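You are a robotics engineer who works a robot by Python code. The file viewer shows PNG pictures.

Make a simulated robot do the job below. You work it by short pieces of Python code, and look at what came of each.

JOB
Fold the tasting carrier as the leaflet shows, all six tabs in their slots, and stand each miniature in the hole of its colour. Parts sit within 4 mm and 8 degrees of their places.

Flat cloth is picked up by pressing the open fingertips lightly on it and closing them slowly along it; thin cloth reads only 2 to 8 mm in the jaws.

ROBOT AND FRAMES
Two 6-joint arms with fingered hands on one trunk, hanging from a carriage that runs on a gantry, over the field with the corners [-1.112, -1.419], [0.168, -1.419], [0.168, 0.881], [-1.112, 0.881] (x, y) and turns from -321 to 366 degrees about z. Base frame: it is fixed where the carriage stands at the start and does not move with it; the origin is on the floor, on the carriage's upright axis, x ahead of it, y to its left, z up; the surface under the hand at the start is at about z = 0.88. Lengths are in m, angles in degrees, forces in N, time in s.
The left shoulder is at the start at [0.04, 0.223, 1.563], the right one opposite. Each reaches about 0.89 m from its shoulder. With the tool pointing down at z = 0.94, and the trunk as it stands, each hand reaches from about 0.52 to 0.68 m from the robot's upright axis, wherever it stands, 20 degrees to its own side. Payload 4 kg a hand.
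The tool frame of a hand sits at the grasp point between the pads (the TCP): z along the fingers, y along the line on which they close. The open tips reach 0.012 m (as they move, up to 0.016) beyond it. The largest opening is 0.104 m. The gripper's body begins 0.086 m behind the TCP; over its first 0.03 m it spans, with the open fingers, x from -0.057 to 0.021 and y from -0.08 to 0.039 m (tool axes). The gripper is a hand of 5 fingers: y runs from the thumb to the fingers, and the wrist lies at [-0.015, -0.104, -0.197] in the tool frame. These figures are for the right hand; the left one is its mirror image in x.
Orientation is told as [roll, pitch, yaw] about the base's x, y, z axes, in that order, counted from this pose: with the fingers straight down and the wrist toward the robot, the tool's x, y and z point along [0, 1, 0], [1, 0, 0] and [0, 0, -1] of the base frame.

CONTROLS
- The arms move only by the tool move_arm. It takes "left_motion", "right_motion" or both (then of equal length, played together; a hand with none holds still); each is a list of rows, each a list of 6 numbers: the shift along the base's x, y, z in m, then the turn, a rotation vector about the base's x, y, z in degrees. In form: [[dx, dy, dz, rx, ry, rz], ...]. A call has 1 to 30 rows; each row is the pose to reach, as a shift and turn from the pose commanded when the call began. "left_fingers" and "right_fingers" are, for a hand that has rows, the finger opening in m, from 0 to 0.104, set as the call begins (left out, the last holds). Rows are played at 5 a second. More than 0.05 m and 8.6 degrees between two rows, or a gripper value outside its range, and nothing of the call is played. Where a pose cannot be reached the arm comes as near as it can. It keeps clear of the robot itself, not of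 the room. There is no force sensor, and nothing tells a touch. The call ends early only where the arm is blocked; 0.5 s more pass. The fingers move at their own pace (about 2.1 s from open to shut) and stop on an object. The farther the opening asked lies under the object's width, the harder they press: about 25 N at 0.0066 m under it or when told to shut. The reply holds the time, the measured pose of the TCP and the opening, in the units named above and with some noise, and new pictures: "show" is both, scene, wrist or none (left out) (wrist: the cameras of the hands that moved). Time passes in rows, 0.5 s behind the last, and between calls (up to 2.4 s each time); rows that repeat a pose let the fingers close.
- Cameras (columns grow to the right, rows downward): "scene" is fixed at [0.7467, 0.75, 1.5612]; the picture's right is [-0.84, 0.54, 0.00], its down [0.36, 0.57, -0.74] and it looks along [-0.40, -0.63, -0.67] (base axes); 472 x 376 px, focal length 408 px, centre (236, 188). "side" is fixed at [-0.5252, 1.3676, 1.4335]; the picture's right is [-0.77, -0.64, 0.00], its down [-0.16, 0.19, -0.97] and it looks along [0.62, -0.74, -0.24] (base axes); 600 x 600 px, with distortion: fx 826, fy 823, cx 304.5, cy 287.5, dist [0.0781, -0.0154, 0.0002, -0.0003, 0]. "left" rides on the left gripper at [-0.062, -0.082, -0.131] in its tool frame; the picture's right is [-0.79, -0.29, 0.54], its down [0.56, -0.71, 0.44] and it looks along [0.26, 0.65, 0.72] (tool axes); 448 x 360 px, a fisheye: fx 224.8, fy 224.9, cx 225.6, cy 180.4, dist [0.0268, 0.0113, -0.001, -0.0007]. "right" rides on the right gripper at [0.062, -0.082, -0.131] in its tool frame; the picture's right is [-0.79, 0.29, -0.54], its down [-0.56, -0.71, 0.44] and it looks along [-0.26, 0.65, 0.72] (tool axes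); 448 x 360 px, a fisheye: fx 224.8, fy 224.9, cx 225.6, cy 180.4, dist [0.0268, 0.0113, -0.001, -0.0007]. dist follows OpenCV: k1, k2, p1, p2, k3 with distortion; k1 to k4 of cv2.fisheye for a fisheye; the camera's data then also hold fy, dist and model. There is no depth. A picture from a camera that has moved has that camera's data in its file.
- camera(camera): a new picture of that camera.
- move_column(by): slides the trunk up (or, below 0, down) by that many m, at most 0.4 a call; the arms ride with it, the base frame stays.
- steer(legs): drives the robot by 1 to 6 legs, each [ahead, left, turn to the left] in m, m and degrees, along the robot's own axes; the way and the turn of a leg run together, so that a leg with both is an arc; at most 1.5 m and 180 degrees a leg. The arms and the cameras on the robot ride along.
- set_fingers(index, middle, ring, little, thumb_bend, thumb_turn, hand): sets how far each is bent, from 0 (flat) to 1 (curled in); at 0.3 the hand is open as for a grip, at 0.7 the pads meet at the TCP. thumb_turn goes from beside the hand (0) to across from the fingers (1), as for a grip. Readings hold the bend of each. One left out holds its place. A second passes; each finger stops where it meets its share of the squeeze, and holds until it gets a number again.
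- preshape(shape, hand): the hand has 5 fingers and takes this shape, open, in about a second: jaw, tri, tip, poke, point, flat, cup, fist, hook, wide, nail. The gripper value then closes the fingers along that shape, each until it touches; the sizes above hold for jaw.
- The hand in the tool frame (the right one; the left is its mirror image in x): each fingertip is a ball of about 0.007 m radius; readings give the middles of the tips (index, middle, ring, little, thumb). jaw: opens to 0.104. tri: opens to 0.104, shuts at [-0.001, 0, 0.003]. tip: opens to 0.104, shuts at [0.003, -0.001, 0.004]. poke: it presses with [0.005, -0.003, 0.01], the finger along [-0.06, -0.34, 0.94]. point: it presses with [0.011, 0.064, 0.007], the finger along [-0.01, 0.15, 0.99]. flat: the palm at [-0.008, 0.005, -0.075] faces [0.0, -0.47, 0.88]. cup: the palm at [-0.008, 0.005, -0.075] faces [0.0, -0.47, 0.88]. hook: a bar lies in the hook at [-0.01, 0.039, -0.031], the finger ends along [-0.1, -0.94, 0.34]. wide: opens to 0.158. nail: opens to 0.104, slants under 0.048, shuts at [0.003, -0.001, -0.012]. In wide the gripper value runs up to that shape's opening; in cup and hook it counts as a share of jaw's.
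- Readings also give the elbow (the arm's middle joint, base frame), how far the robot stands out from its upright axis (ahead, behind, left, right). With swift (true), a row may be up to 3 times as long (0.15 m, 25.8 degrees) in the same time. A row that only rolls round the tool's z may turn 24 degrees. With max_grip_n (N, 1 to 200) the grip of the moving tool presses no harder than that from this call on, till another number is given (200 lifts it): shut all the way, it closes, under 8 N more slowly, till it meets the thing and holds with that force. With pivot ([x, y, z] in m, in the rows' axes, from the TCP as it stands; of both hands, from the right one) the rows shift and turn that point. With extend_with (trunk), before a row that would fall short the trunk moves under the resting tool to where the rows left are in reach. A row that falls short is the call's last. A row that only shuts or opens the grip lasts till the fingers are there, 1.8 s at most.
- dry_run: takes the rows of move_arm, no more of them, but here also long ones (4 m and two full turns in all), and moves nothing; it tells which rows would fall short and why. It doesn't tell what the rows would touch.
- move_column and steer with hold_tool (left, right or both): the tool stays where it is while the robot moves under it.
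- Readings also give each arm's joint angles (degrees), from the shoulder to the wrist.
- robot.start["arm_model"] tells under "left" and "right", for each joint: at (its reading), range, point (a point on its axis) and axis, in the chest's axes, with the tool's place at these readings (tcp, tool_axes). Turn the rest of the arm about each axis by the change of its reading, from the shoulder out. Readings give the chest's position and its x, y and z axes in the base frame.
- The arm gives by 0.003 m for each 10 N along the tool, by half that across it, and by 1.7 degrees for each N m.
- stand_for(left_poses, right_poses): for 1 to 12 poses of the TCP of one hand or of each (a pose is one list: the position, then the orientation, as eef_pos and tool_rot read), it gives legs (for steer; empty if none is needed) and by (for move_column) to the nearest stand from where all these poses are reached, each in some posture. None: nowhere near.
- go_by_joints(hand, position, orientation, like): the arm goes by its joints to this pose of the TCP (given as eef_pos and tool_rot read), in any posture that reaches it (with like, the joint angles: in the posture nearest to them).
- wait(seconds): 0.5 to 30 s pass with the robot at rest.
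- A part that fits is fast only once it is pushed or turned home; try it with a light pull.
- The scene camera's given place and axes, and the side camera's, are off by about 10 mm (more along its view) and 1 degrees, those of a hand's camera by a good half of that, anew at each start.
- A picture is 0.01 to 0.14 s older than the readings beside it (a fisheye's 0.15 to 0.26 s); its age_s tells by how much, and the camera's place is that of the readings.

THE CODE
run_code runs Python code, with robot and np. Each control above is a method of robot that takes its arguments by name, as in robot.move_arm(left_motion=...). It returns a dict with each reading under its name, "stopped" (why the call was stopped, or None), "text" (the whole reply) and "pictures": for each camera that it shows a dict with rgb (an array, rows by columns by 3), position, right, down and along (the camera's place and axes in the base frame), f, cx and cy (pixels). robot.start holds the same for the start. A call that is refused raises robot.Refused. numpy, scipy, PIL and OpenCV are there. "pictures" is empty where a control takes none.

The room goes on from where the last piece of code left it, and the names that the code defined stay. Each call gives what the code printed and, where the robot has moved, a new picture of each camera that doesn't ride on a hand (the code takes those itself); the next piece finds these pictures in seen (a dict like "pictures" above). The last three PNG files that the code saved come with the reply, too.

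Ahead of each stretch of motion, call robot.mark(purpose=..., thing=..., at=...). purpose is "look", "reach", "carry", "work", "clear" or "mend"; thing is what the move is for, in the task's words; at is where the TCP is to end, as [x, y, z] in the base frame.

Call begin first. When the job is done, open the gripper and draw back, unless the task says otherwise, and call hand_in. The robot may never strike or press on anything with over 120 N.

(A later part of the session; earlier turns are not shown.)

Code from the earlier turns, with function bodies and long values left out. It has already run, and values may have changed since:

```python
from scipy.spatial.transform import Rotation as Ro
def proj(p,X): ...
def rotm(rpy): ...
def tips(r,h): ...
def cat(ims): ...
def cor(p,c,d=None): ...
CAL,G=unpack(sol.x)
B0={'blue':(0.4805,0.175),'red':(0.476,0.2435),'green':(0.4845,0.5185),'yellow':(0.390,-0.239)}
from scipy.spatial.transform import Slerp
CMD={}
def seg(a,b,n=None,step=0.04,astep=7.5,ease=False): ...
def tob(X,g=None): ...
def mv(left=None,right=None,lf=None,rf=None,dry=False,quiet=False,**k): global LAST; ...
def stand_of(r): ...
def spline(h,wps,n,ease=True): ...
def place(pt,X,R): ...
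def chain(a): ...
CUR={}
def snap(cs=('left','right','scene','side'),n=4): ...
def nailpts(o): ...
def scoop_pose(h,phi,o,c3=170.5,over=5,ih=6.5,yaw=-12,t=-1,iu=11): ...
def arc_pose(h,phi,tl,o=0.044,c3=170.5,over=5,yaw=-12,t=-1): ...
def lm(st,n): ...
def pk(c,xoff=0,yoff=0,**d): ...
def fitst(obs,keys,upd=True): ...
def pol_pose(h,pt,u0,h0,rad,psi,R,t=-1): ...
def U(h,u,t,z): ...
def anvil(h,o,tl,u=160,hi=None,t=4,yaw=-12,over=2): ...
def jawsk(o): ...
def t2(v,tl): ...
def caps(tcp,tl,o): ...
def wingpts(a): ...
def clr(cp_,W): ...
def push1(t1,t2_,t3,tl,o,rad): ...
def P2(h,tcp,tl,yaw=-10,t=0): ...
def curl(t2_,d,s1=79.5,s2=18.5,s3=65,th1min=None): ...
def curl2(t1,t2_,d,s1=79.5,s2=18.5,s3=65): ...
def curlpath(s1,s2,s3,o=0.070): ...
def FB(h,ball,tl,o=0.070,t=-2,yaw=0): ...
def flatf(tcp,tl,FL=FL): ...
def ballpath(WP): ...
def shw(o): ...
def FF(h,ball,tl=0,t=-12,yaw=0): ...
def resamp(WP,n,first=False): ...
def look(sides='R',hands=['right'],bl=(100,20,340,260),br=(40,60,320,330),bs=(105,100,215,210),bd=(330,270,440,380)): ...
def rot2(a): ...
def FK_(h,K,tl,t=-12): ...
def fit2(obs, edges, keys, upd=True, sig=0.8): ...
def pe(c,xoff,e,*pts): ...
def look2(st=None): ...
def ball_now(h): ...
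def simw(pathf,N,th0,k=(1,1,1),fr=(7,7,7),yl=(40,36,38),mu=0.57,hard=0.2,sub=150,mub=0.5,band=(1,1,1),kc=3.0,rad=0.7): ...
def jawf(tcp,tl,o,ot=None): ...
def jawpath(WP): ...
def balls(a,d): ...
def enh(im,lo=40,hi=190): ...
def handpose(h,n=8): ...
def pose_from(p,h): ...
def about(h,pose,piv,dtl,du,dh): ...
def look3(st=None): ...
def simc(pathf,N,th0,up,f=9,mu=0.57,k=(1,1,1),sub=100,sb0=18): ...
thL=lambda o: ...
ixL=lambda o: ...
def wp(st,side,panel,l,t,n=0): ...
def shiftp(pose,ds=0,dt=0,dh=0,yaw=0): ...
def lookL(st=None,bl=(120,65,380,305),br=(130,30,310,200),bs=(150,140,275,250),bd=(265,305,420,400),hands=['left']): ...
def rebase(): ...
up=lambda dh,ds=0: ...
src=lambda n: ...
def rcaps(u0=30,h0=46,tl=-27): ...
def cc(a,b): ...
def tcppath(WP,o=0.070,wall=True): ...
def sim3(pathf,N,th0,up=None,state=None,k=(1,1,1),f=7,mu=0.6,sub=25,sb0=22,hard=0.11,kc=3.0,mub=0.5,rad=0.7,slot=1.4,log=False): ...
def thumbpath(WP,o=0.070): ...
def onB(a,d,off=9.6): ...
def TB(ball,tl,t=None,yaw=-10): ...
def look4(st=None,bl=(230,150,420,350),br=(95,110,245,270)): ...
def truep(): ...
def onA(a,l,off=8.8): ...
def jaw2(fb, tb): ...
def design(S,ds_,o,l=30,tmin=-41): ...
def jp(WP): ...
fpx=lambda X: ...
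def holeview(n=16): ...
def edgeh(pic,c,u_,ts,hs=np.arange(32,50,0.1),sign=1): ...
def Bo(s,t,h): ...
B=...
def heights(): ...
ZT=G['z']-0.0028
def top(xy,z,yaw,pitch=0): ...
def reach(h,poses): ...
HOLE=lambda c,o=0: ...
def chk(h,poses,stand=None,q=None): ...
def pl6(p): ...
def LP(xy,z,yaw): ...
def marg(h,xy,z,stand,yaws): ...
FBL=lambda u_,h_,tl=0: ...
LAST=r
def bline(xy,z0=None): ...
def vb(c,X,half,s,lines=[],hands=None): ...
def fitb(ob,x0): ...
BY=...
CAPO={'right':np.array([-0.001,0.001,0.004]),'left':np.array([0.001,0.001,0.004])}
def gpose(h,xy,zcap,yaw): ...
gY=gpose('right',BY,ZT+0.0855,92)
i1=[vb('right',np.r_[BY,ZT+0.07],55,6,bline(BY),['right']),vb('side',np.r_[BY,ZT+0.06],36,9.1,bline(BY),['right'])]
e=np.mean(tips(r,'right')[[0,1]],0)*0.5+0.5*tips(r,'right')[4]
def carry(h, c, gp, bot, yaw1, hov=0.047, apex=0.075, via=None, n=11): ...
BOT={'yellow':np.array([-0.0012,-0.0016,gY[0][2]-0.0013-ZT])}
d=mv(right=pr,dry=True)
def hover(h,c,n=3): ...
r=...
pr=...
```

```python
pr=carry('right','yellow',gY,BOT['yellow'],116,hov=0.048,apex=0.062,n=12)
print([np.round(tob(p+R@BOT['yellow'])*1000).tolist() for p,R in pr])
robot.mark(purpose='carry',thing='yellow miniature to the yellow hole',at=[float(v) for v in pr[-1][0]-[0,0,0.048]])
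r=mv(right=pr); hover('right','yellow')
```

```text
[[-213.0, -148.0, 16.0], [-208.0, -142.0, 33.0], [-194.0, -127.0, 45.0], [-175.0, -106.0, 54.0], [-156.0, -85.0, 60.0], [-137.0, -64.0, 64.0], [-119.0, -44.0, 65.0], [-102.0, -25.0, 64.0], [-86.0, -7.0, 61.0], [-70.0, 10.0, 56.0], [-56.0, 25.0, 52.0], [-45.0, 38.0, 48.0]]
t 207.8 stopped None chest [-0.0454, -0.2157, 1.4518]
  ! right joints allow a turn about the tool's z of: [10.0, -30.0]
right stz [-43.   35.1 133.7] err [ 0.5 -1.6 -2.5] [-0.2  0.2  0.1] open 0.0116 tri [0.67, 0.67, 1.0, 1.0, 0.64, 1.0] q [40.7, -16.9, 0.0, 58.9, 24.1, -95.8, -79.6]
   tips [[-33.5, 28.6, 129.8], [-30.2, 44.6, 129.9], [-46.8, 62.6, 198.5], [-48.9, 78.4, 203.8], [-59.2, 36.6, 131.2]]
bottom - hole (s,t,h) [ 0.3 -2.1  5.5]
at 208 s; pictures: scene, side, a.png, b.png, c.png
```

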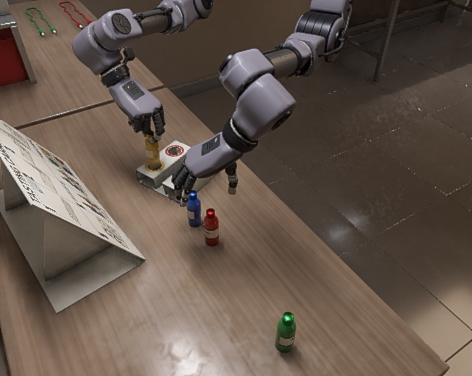

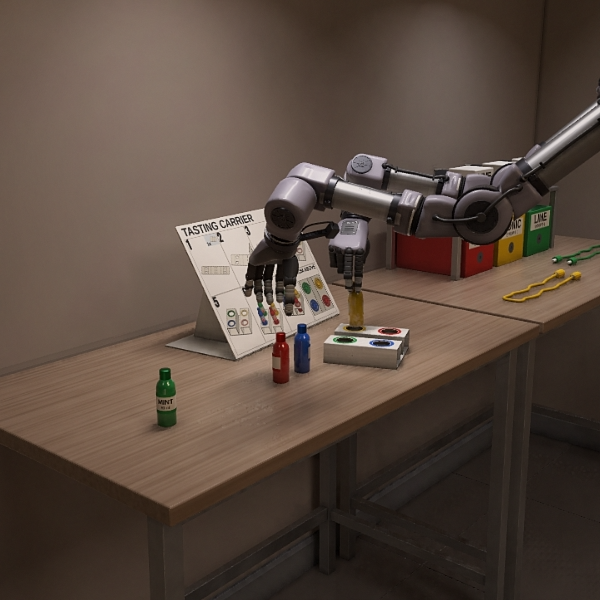

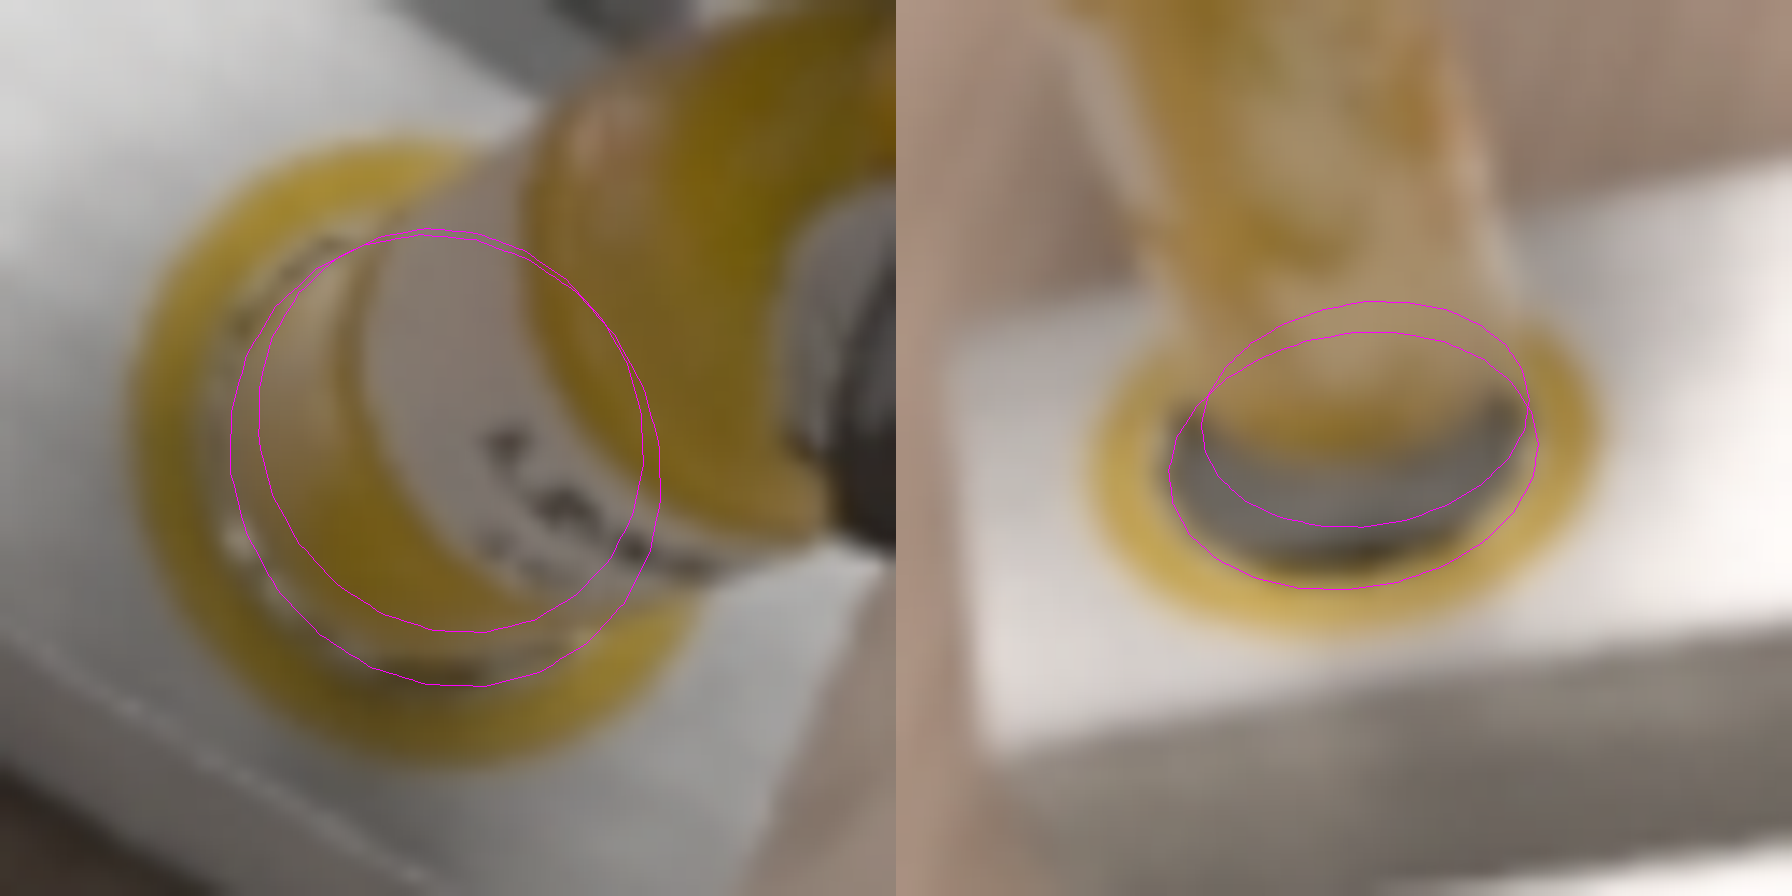

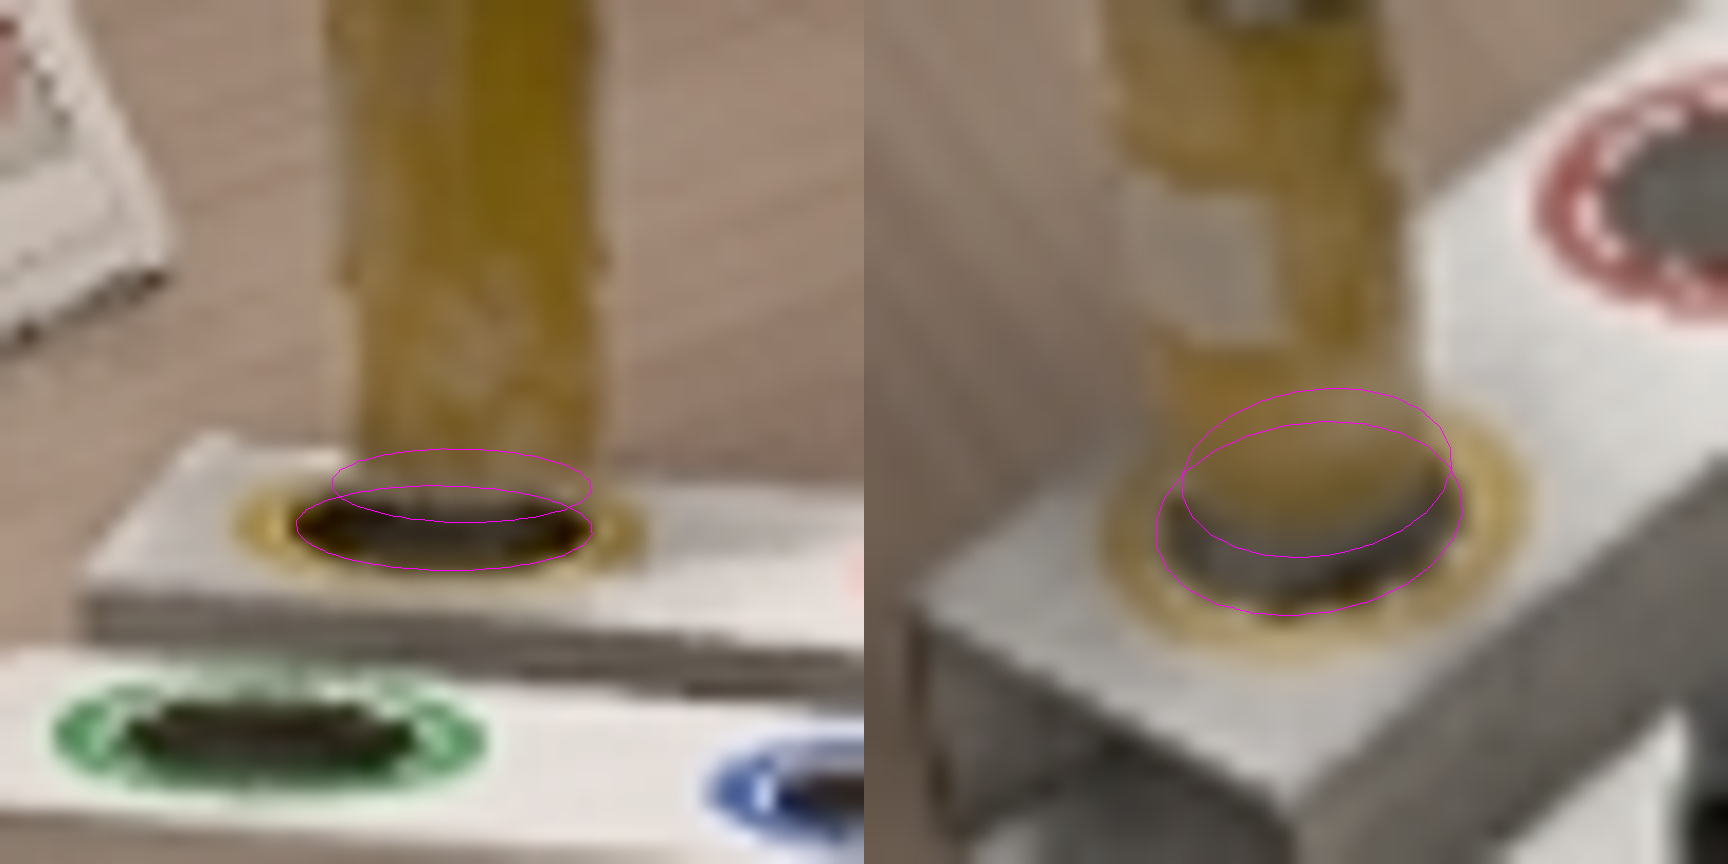

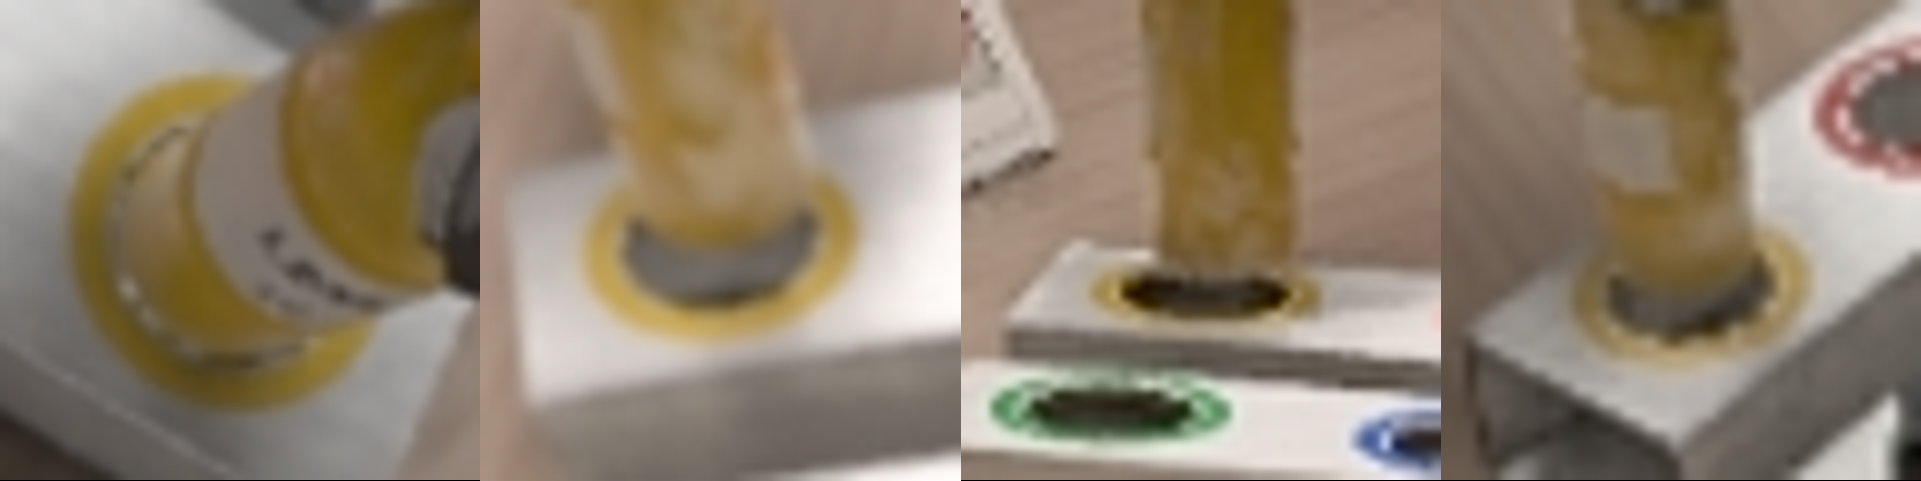

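```python
def offs(h,c,sh):
    p,R=np.array(LAST[h+'_eef_pos']),rotm(LAST[h+'_tool_rot']); b=p+R@BOT[c]; H=HOLE(c)+np.array([0,0,0.04]); A=[];y=[]
    for cam,(s,dx,dy,w) in sh.items():
        pc=cor(CUR[cam],cam); J=np.array([proj(pc,b+B(*e)-B(0,0,0))-proj(pc,b) for e in np.eye(3)]).T*s
        print(cam,'px per mm (s,t,h)',np.round(J.T,1).tolist()); A+=list(J/w); y+=[dx/w,dy/w]
    x,res,_,_=np.linalg.lstsq(np.array(A),np.array(y),rcond=None); o=(tob(b)-tob(H))*1000+x
    print('shift',np.round(x,1),'res',np.round(np.array(A)@x-y,1),'=> bottom - hole',np.round(o,1)); return o
oY=offs('right','yellow',{'right':(14,5,21,7),'left':(16,-3,-40,9),'side':(18,24,-19,8),'scene':(21.6,-15,-30,10)})
cat([vb('side',HOLE('yellow')+[0,0,0.085],40,11,bline(HOLE('yellow'),G['z']+0.046)),vb('scene',HOLE('yellow')+[0,0,0.085],32,13.7,bline(HOLE('yellow'),G['z']+0.046))]).save('a.png')
```

```text
right px per mm (s,t,h) [[5.8, -11.0], [11.1, 7.0], [4.7, -2.3]]
left px per mm (s,t,h) [[1.5, 7.1], [-10.5, 1.9], [-1.8, -8.1]]
side px per mm (s,t,h) [[-1.9, 2.3], [-8.2, -0.7], [0.1, -8.0]]
scene px per mm (s,t,h) [[6.4, 3.1], [-5.9, 4.5], [-1.2, -6.7]]
shift [-2.3 -0.3  2.7] res [-1.4 -0.5 -0.2  0.1 -2.1 -1.  -0.1  0.3] => bottom - hole [-2.  -2.4  8.2]
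at 208 s; pictures: a.png
```

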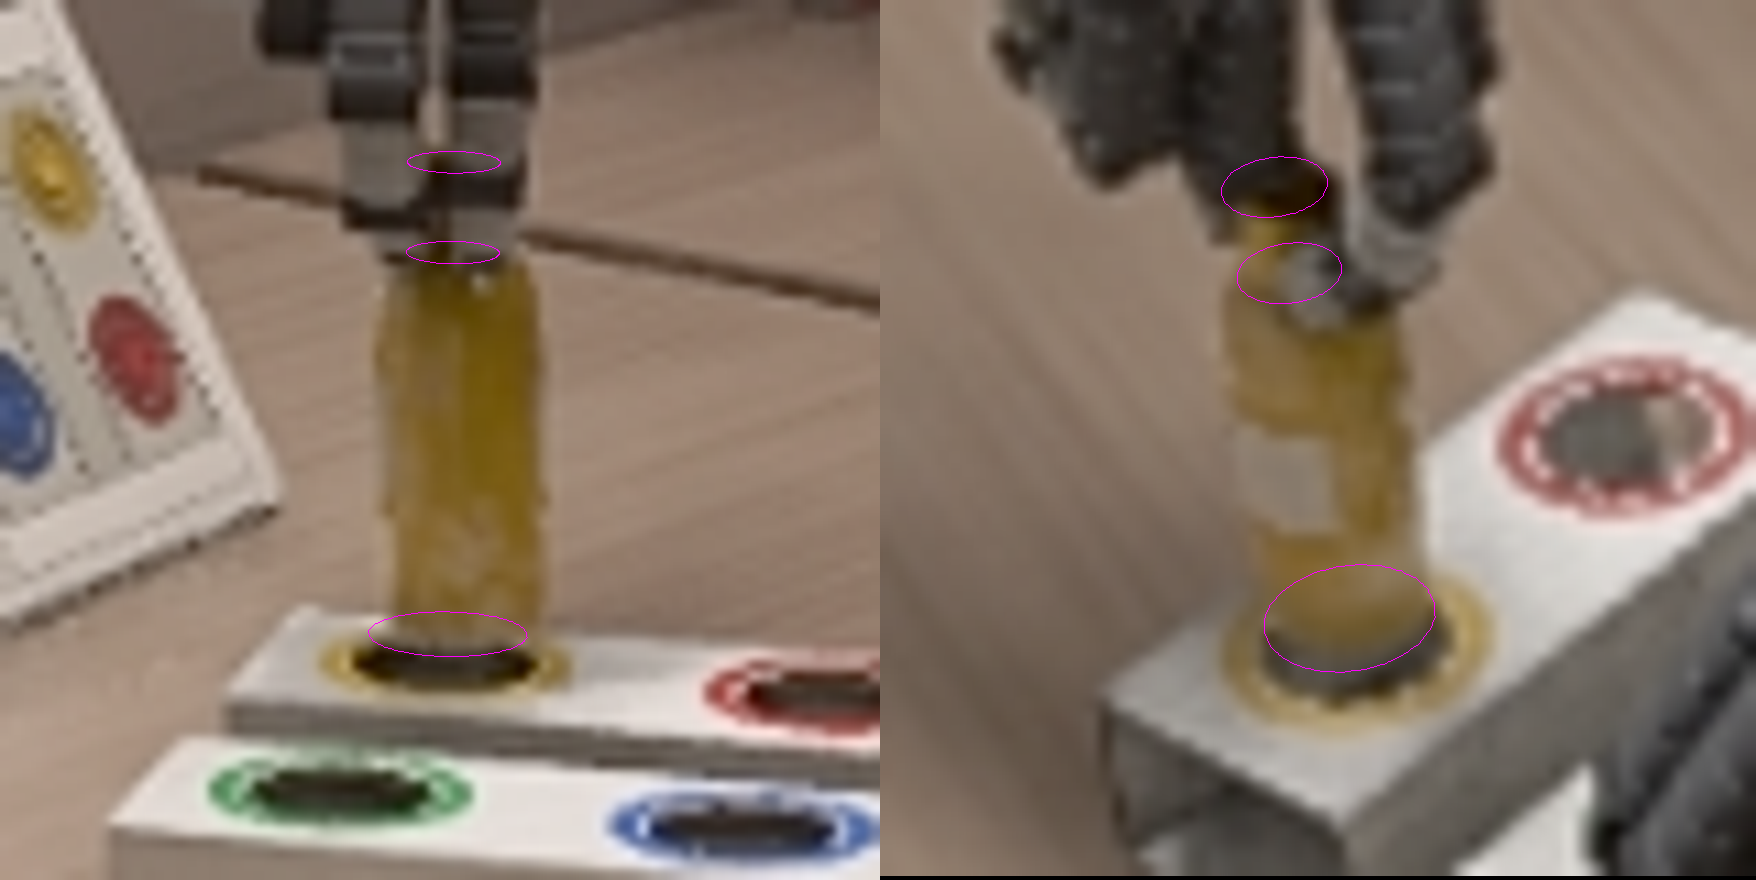

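```python
c0=CMD['right']
pr=[shiftp(c0,*v) for v in [(1.7,2.1,-1.5),(2.3,2.8,-4.5),(2.3,2.8,-9),(2.3,2.8,-14)]]
robot.mark(purpose='carry',thing='yellow miniature into the yellow hole',at=[float(v) for v in pr[-1][0]-[0,0,0.034]])
r=mv(right=pr); hover('right','yellow',n=2)
```

```text
t 209.1 stopped None chest [-0.0452, -0.2156, 1.4518]
  ! right joints allow a turn about the tool's z of: [10.0, -20.0]
right stz [-40.6  39.2 120.8] err [ 0.5 -0.3 -1.4] [-0.2  0.1  0.1] open 0.0116 tri [0.67, 0.67, 1.0, 1.0, 0.64, 1.0] q [41.6, -16.6, 0.0, 54.8, 24.5, -92.8, -80.9]
   tips [[-31.1, 32.7, 116.9], [-27.8, 48.7, 117.0], [-44.4, 66.6, 185.6], [-46.6, 82.4, 191.0], [-56.9, 40.7, 118.3]]
bottom - hole (s,t,h) [ 2.6  2.2 -7.4]
at 209 s; pictures: scene, side, a.png, b.png, c.png
```

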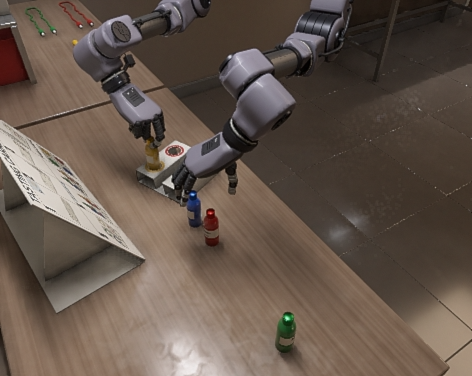

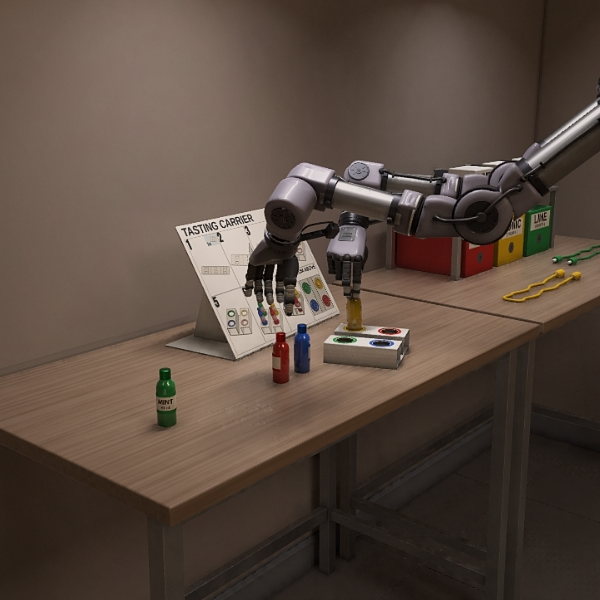

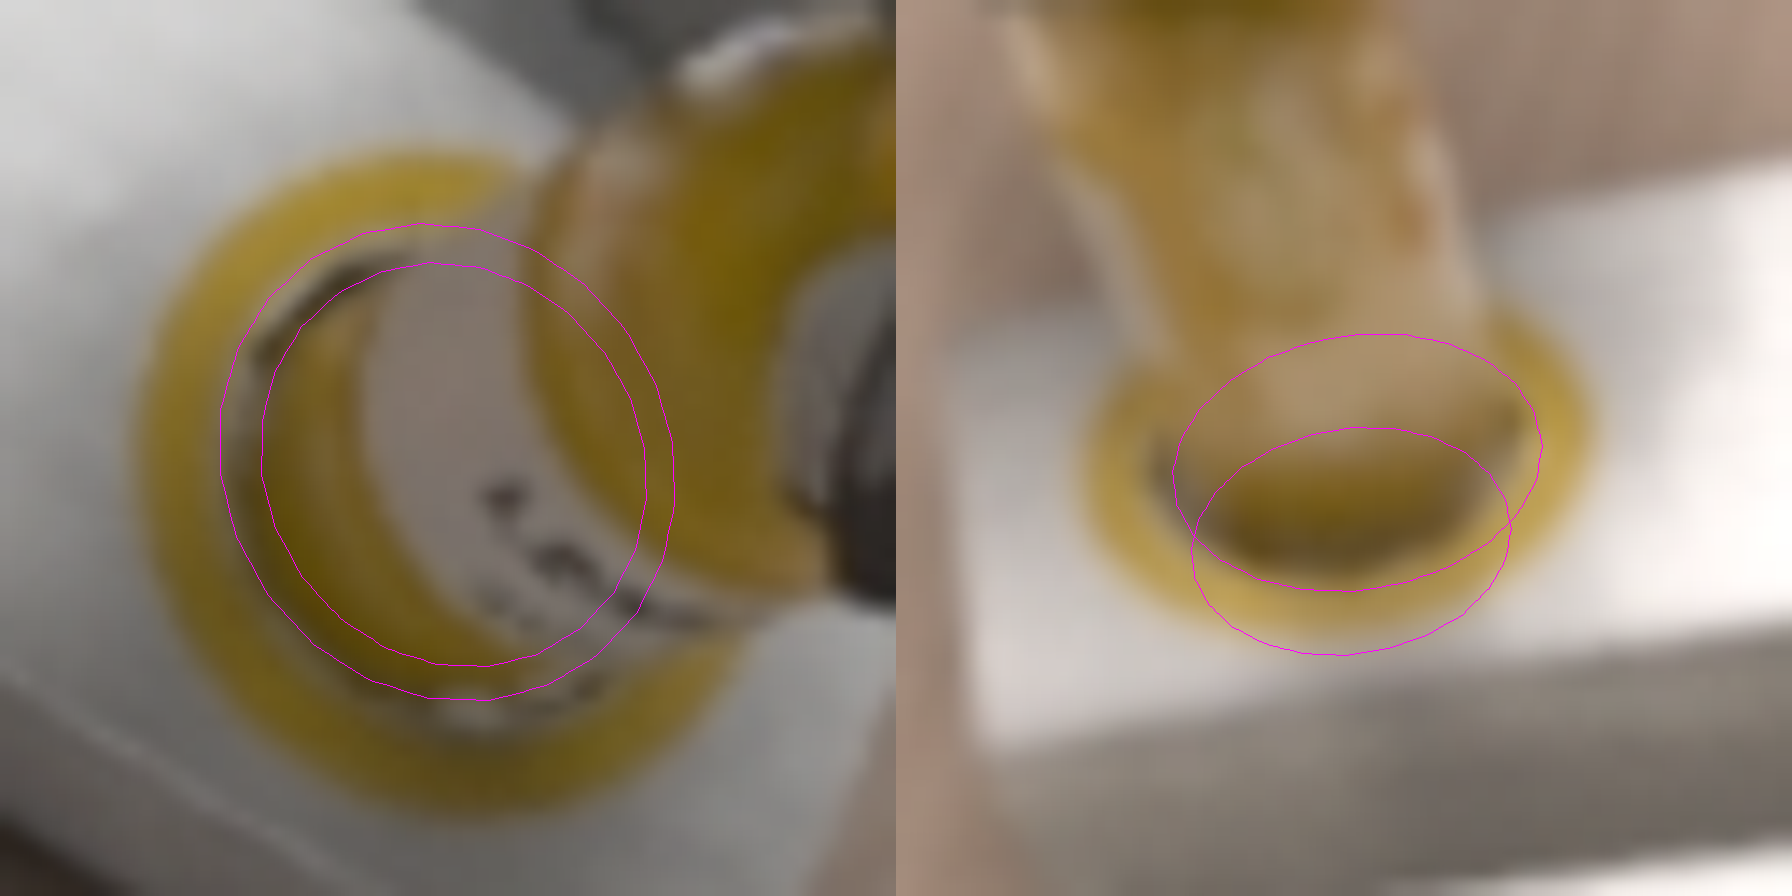

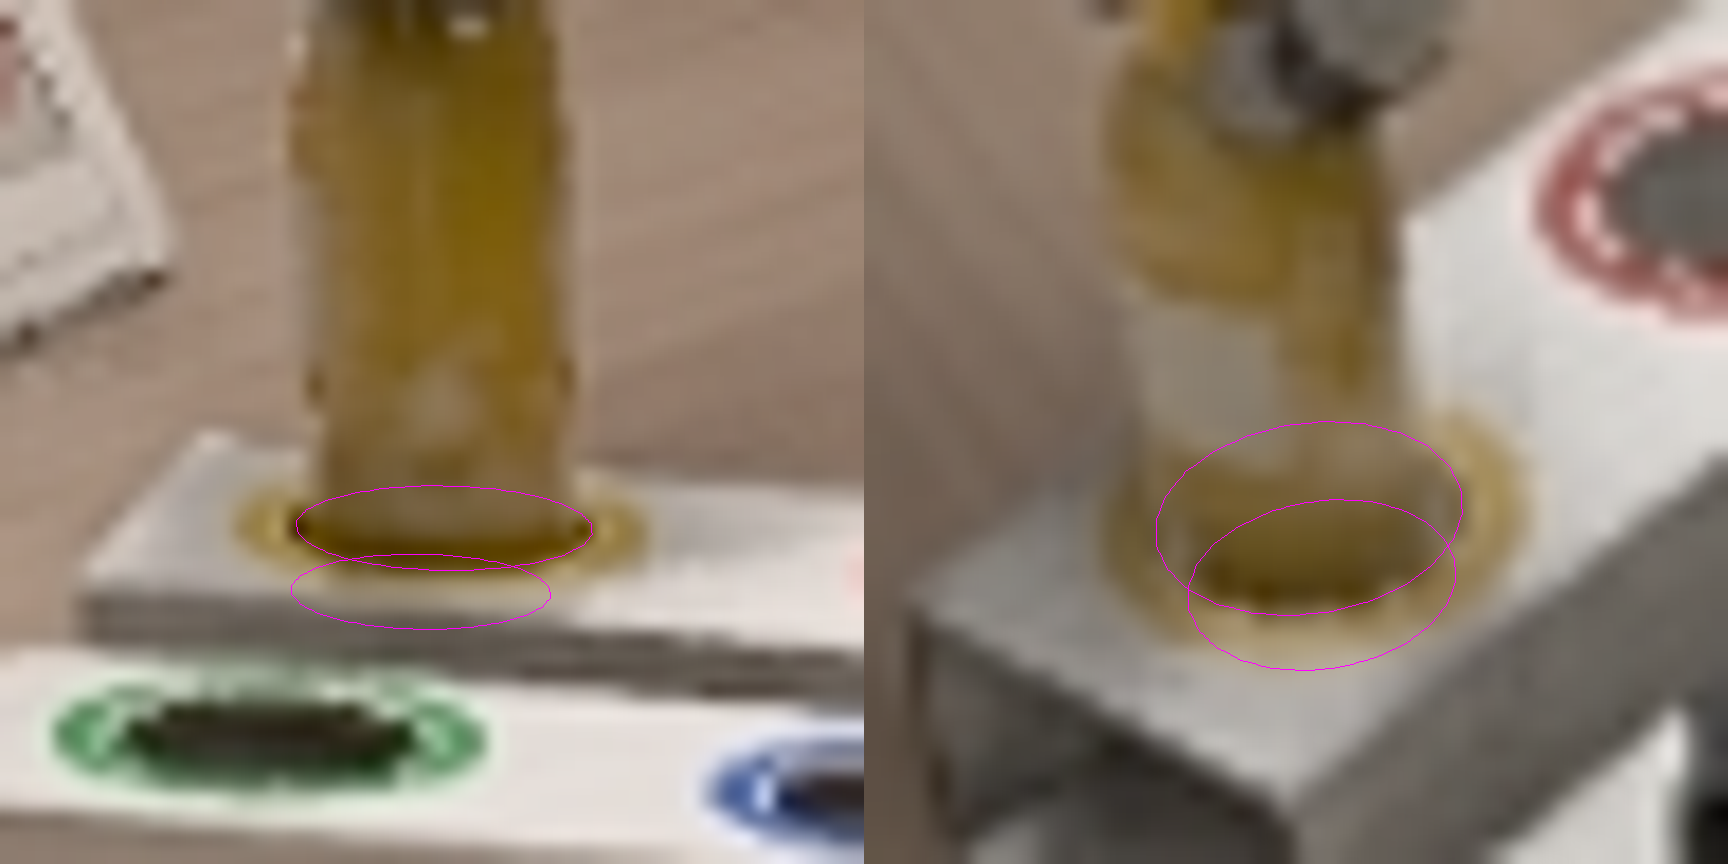

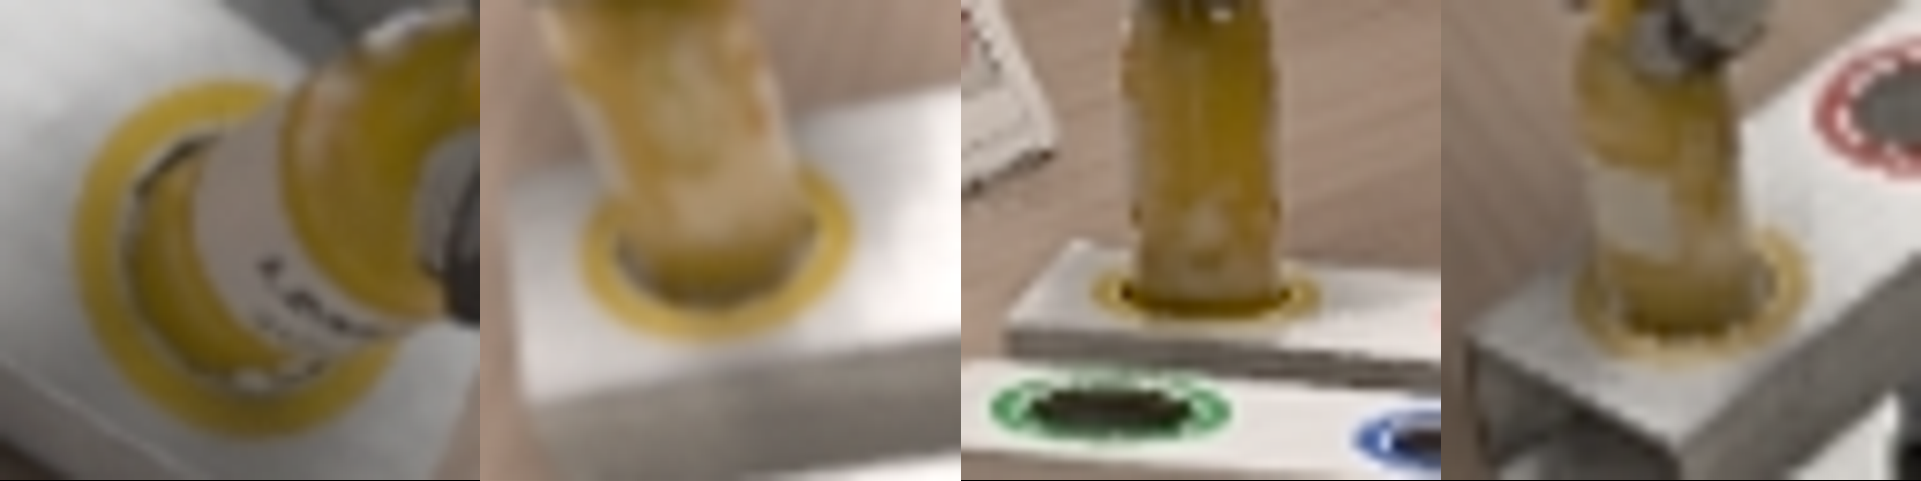

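```python
c0=CMD['right']
pr=[shiftp(c0,-0.5*k,-0.7*k,-34*k) for k in(0.25,0.55,0.8,0.94,1.0)]
robot.mark(purpose='carry',thing='yellow miniature down onto the floor of the carrier',at=[float(v) for v in pr[-1][0]])
r=mv(right=pr)
c1=CMD['right']; park=top(B(-190,-75,0),ZT+0.17,100)
CMD['right']=shiftp(c1,0,0,30); away=[c1,c1,shiftp(c1,0,0,12),CMD['right']]+spline('right',[shiftp(c1,-28,-12,52),park],6,ease=False); CMD['right']=c1
print(reach('right',away))
snap(('side','left'),n=2); X=HOLE('yellow'); cat([vb('side',X+[0,0,0.05],40,10,bline(X,G['z'])),vb('left',X+[0,0,0.05],50,8,bline(X,G['z']))]).save('a.png')
```

```text
t 210.5 stopped None chest [-0.0451, -0.2156, 1.4519]
  ! right joints allow a turn about the tool's z of: [20.0, -10.0]
right stz [-41.4  39.   88.2] err [0.2 0.1 0. ] [0.  0.1 0.1] open 0.0117 tri [0.68, 0.68, 1.0, 1.0, 0.64, 1.0] q [42.5, -15.7, 0.0, 47.5, 25.3, -87.0, -84.0]
   tips [[-31.9, 32.5, 84.4], [-30.2, 47.8, 84.5], [-43.8, 65.2, 153.2], [-46.9, 82.4, 158.6], [-55.6, 38.2, 85.5]]
ok
at 211 s; pictures: scene, side, a.png
```

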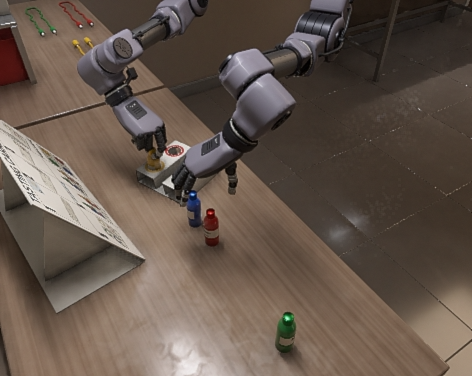

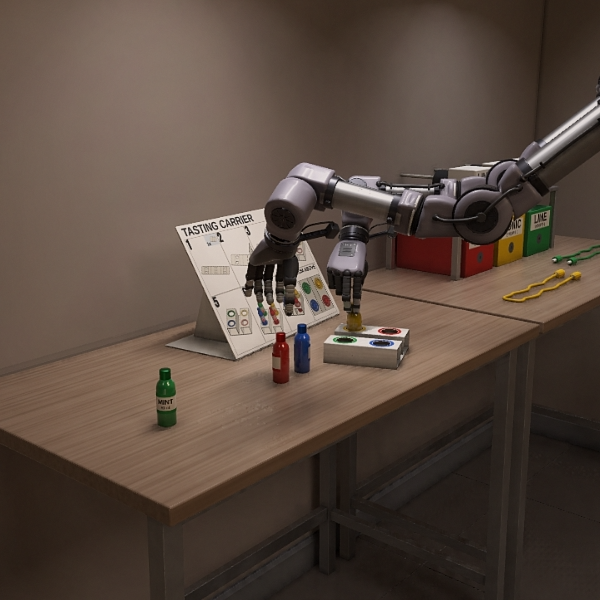

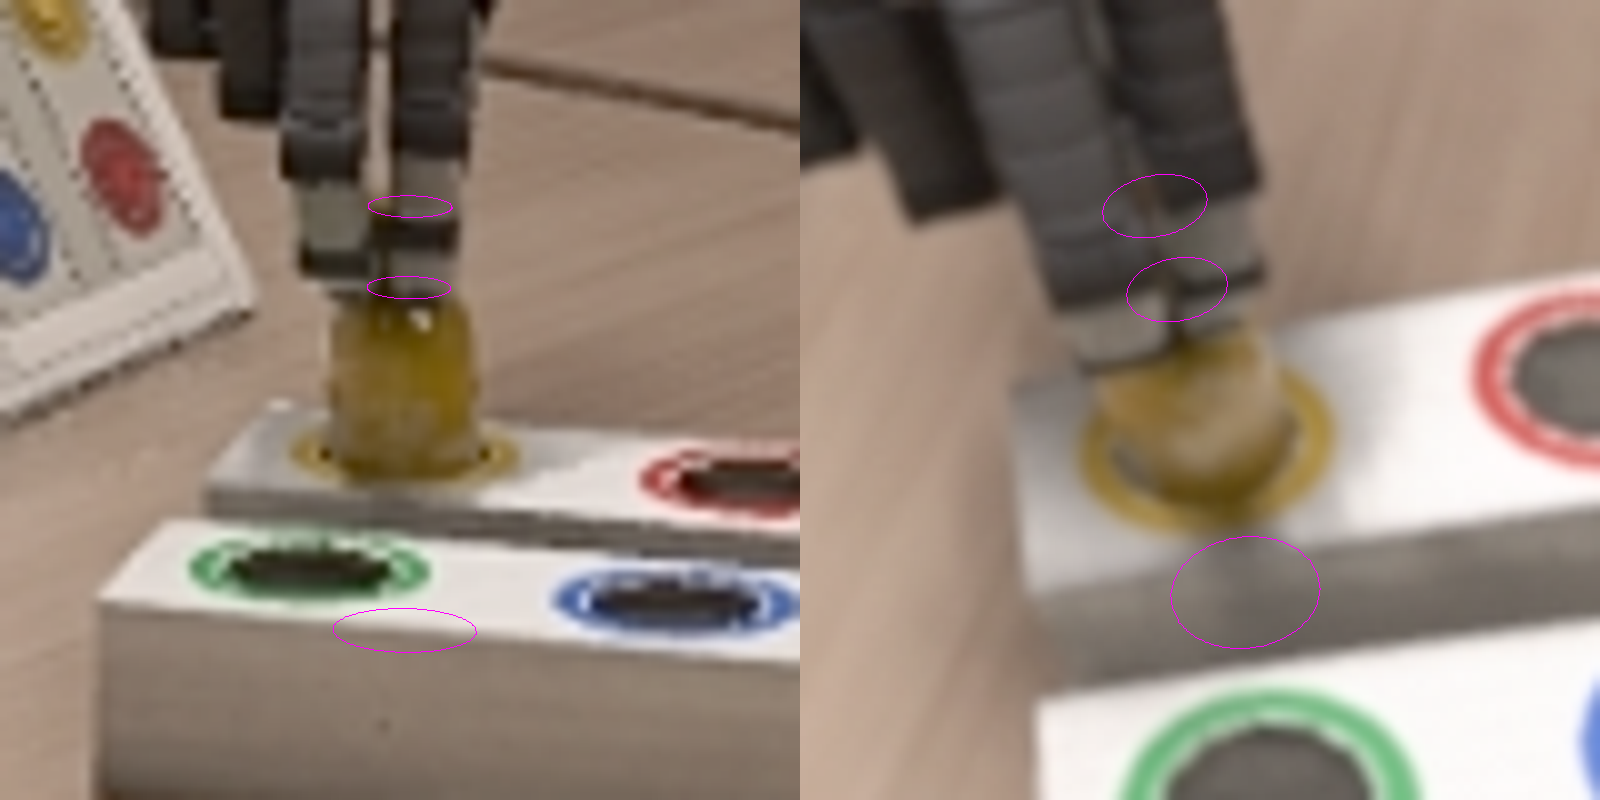

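```python
robot.mark(purpose='clear',thing='yellow miniature: let go',at=[float(v) for v in park[0]])
r=mv(right=away,rf=0.05)
for yr,yg,yb,yp in[(-60,-45,-55,20),(-45,-35,-45,20),(-75,-60,-70,20),(-45,-35,-45,40)]:
    lp=[LP(B0['red'],ZT+0.09,-25),LP(B0['red'],ZT+0.16,-25),LP(HOLE('red'),ZT+0.16,yr),LP(HOLE('red'),ZT+0.09,yr),LP(B0['green'],ZT+0.09,yp),LP(B0['green'],ZT+0.16,yp),LP(HOLE('green'),ZT+0.16,yg),LP(HOLE('green'),ZT+0.09,yg),LP(B0['blue'],ZT+0.09,-35),LP(HOLE('blue'),ZT+0.16,yb),LP(HOLE('blue'),ZT+0.09,yb)]
    print(yr,yg,yb,yp,robot.stand_for(left_poses=lp)['text'])
snap(n=2)
cat([vb('side',X+[0,0,0.05],40,8,bline(X,G['z'])),vb('left',X+[0,0,0.05],50,6.4,bline(X,G['z'])),vb('scene',X+[0,0,0.05],32,10,bline(X,G['z']))]).save('a.png')
Xr=np.r_[B0['red'],ZT+0.05]; L_=bline(B0['red'])+bline(B0['blue'])
cat([vb('left',Xr+[0,-0.03,0],70,5,L_),vb('side',Xr+[0,-0.03,0],38,9.2,L_),vb('scene',Xr+[0,-0.03,0],32,10.9,L_)]).save('b.png')
```

```text
t 214.2 stopped None chest [-0.0451, -0.2154, 1.4518]
  ! right joints allow a turn about the tool's z of: [40.0, -10.0]
right stz [-189.7  -76.7  165.6] err [ 0.3 -1.7 -1.6] [ 0.3 -0.5 -0. ] open 0.0498 tri [0.51, 0.51, 0.95, 0.96, 0.51, 1.0] q [15.6, -0.5, 0.0, 108.6, 38.3, -109.9, -60.0]
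   tips [[-156.4, -76.5, 161.7], [-161.3, -60.1, 161.7], [-202.9, -53.9, 220.7], [-209.1, -38.7, 227.2], [-221.4, -84.4, 162.9]]
-60 -45 -55 20 legs: [[0.15, 0.0, 0.0], [0.0, 0.0, -15.0]]
by: -0.1
-45 -35 -45 20 legs: [[0.15, 0.0, 0.0], [0.0, 0.0, -15.0]]
by: -0.1
-75 -60 -70 20 legs: [[0.2123, -0.0369, 0.0], [0.0, 0.0, -15.0]]
by: 0.0
-45 -35 -45 40 legs: [[0.15, 0.0, 0.0], [0.0, 0.0, -15.0]]
by: -0.1
at 214 s; pictures: scene, side, a.png
```

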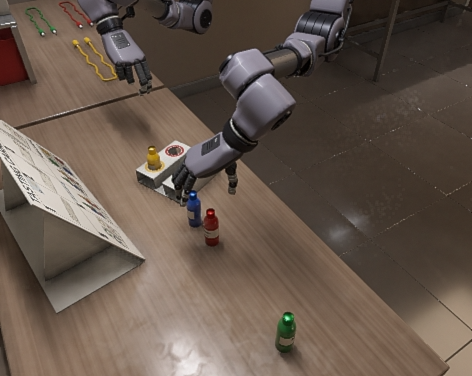

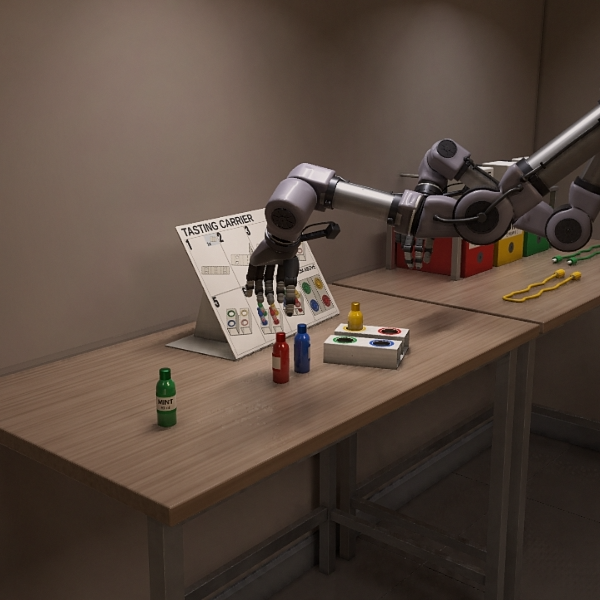

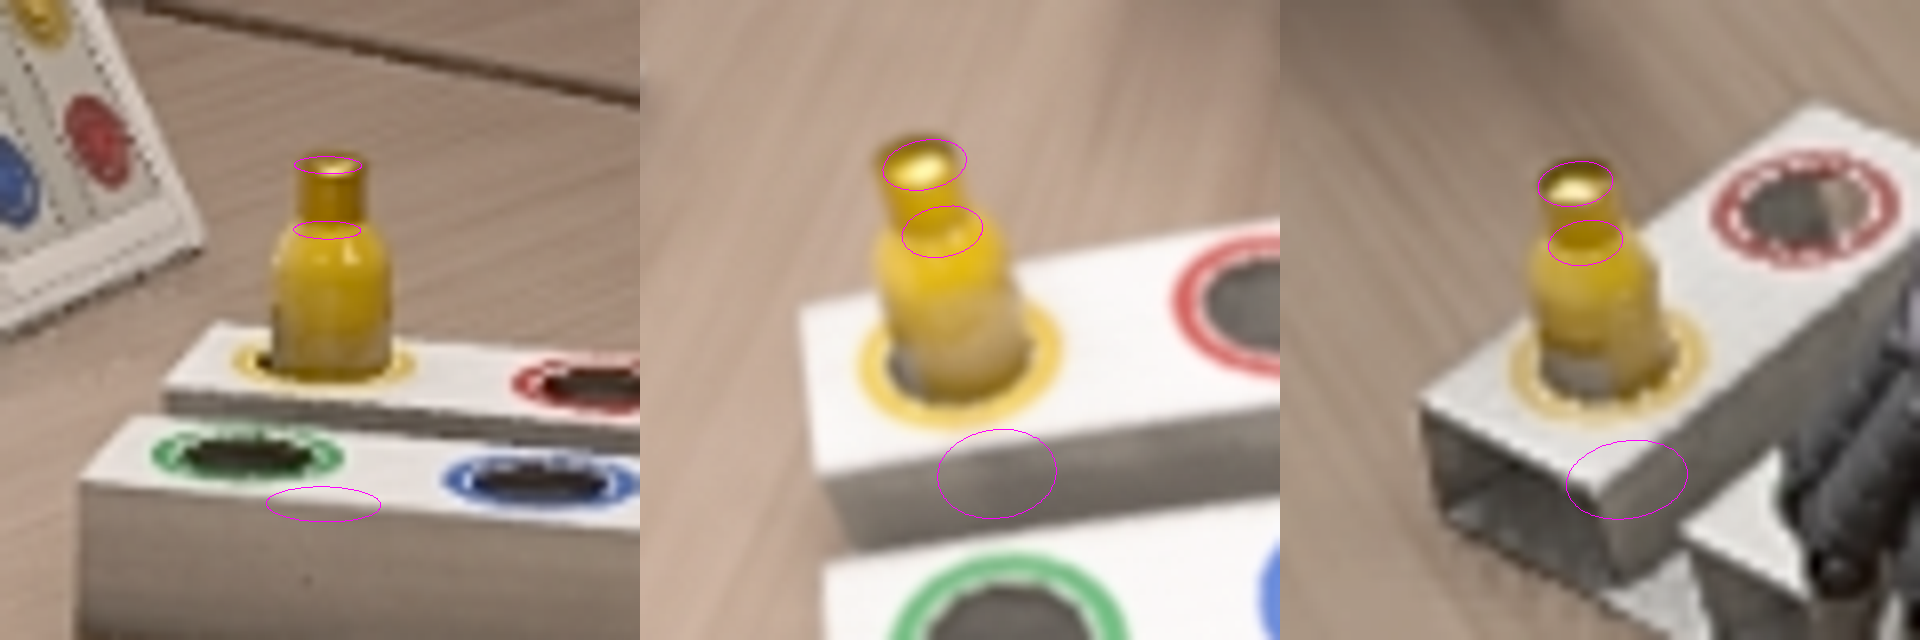

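```python
BOTL=np.array([0.001,-0.0015,0.0882])
def bp(s,t,h,yaw): return place(BOTL,B(s,t,h),rotm([0,0,yaw]))
st_=lambda c:tob(np.r_[B0[c],ZT])[:2]*1000
print({c:np.round(st_(c)) for c in B0})
def seqs(yr=-60,yg=-50,yb=-60,pr_=-30,pg=25,pb_=-35):
    R_,G_,B_=st_('red'),st_('green'),st_('blue')
    return {'red':[bp(*R_,65,pr_),bp(*R_,-3,pr_),bp(*R_,25,pr_),bp(185,45,55,pr_-8),bp(100,-25,62,(pr_+yr)/2-5),bp(20,-38,60,yr),bp(-45,-38,48,yr),bp(-45,-38,0,yr),bp(-45,-38,40,yr),bp(0,-30,62,yr)],
     'green':[bp(100,10,70,-40),bp(300,140,70,pg-20),bp(*G_,55,pg),bp(*G_,-3,pg),bp(*G_,25,pg),bp(330,130,60,pg-25),bp(200,45,62,-25),bp(110,25,60,yg+8),bp(45,38,48,yg),bp(45,38,0,yg),bp(45,38,45,yg)],
     'blue':[bp(*B_,55,pb_),bp(*B_,-3,pb_),bp(*B_,25,pb_),bp(125,20,58,pb_-12),bp(85,-30,58,yb),bp(45,-38,48,yb),bp(45,-38,0,yb),bp(45,-38,50,yb),bp(170,-70,90,yb+15)]}
def mapped(poses,sd):
    x,y,hd,z=stand_of(LAST); M=Ro.from_euler('z',hd-sd[2],degrees=True).as_matrix()
    return [(M@(p-np.array([sd[0],sd[1],sd[3]]))+[x,y,z],M@R) for p,R in poses]
sq=seqs(); allp=sq['red']+sq['green']+sq['blue']
for sd in[(-0.045,-0.15,-5,1.452),(-0.02,-0.19,-2,1.452),(0.0,-0.215,0,1.452),(-0.045,-0.18,-8,1.452),(0.0,-0.215,-5,1.452),(0.03,-0.24,2,1.452)]:
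    print(sd,reach('left',mapped(allp,sd)))
```

```text
{'blue': array([133., 102.]), 'red': array([197., 126.]), 'green': array([445., 244.]), 'yellow': array([-210., -148.])}
(-0.045, -0.15, -5, 1.452) ok
(-0.02, -0.19, -2, 1.452) left hand would fall short: row 30 (row 30: the arm can't take that pose from this posture; short by 0.016 m and 2.0 degrees; the last pose is in reach with the trunk moved by 0.05 m; with e
(0.0, -0.215, 0, 1.452) left hand would fall short: row 30 (row 30: the arm can't take that pose from this posture; short by 0.03 m and 3.0 degrees; the last pose is in reach with the trunk moved by 0.05 m; with ex
(-0.045, -0.18, -8, 1.452) left hand would fall short: row 16, 17, 18, 19, 20, 21, 22, 23, 24, 25, 26, 27, 28, 29, 30 (row 16: the arm can't take that pose from this posture; short by 0.019 m and 3.0 degrees; the last
(0.0, -0.215, -5, 1.452) left hand would fall short: row 4, 12, 13, 14, 16, 17, 18, 30 (row 4: the arm can't take that pose from this posture; short by 0.006 m and 0.0 degrees; the last pose is in reach with the tru
(0.03, -0.24, 2, 1.452) left hand would fall short: row 30 (row 30: the arm can't take that pose from this posture; short by 0.049 m and 5.0 degrees; the last pose is in reach with the trunk moved by 0.05 m; with e
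at 214 s; pictures: scene, side
```

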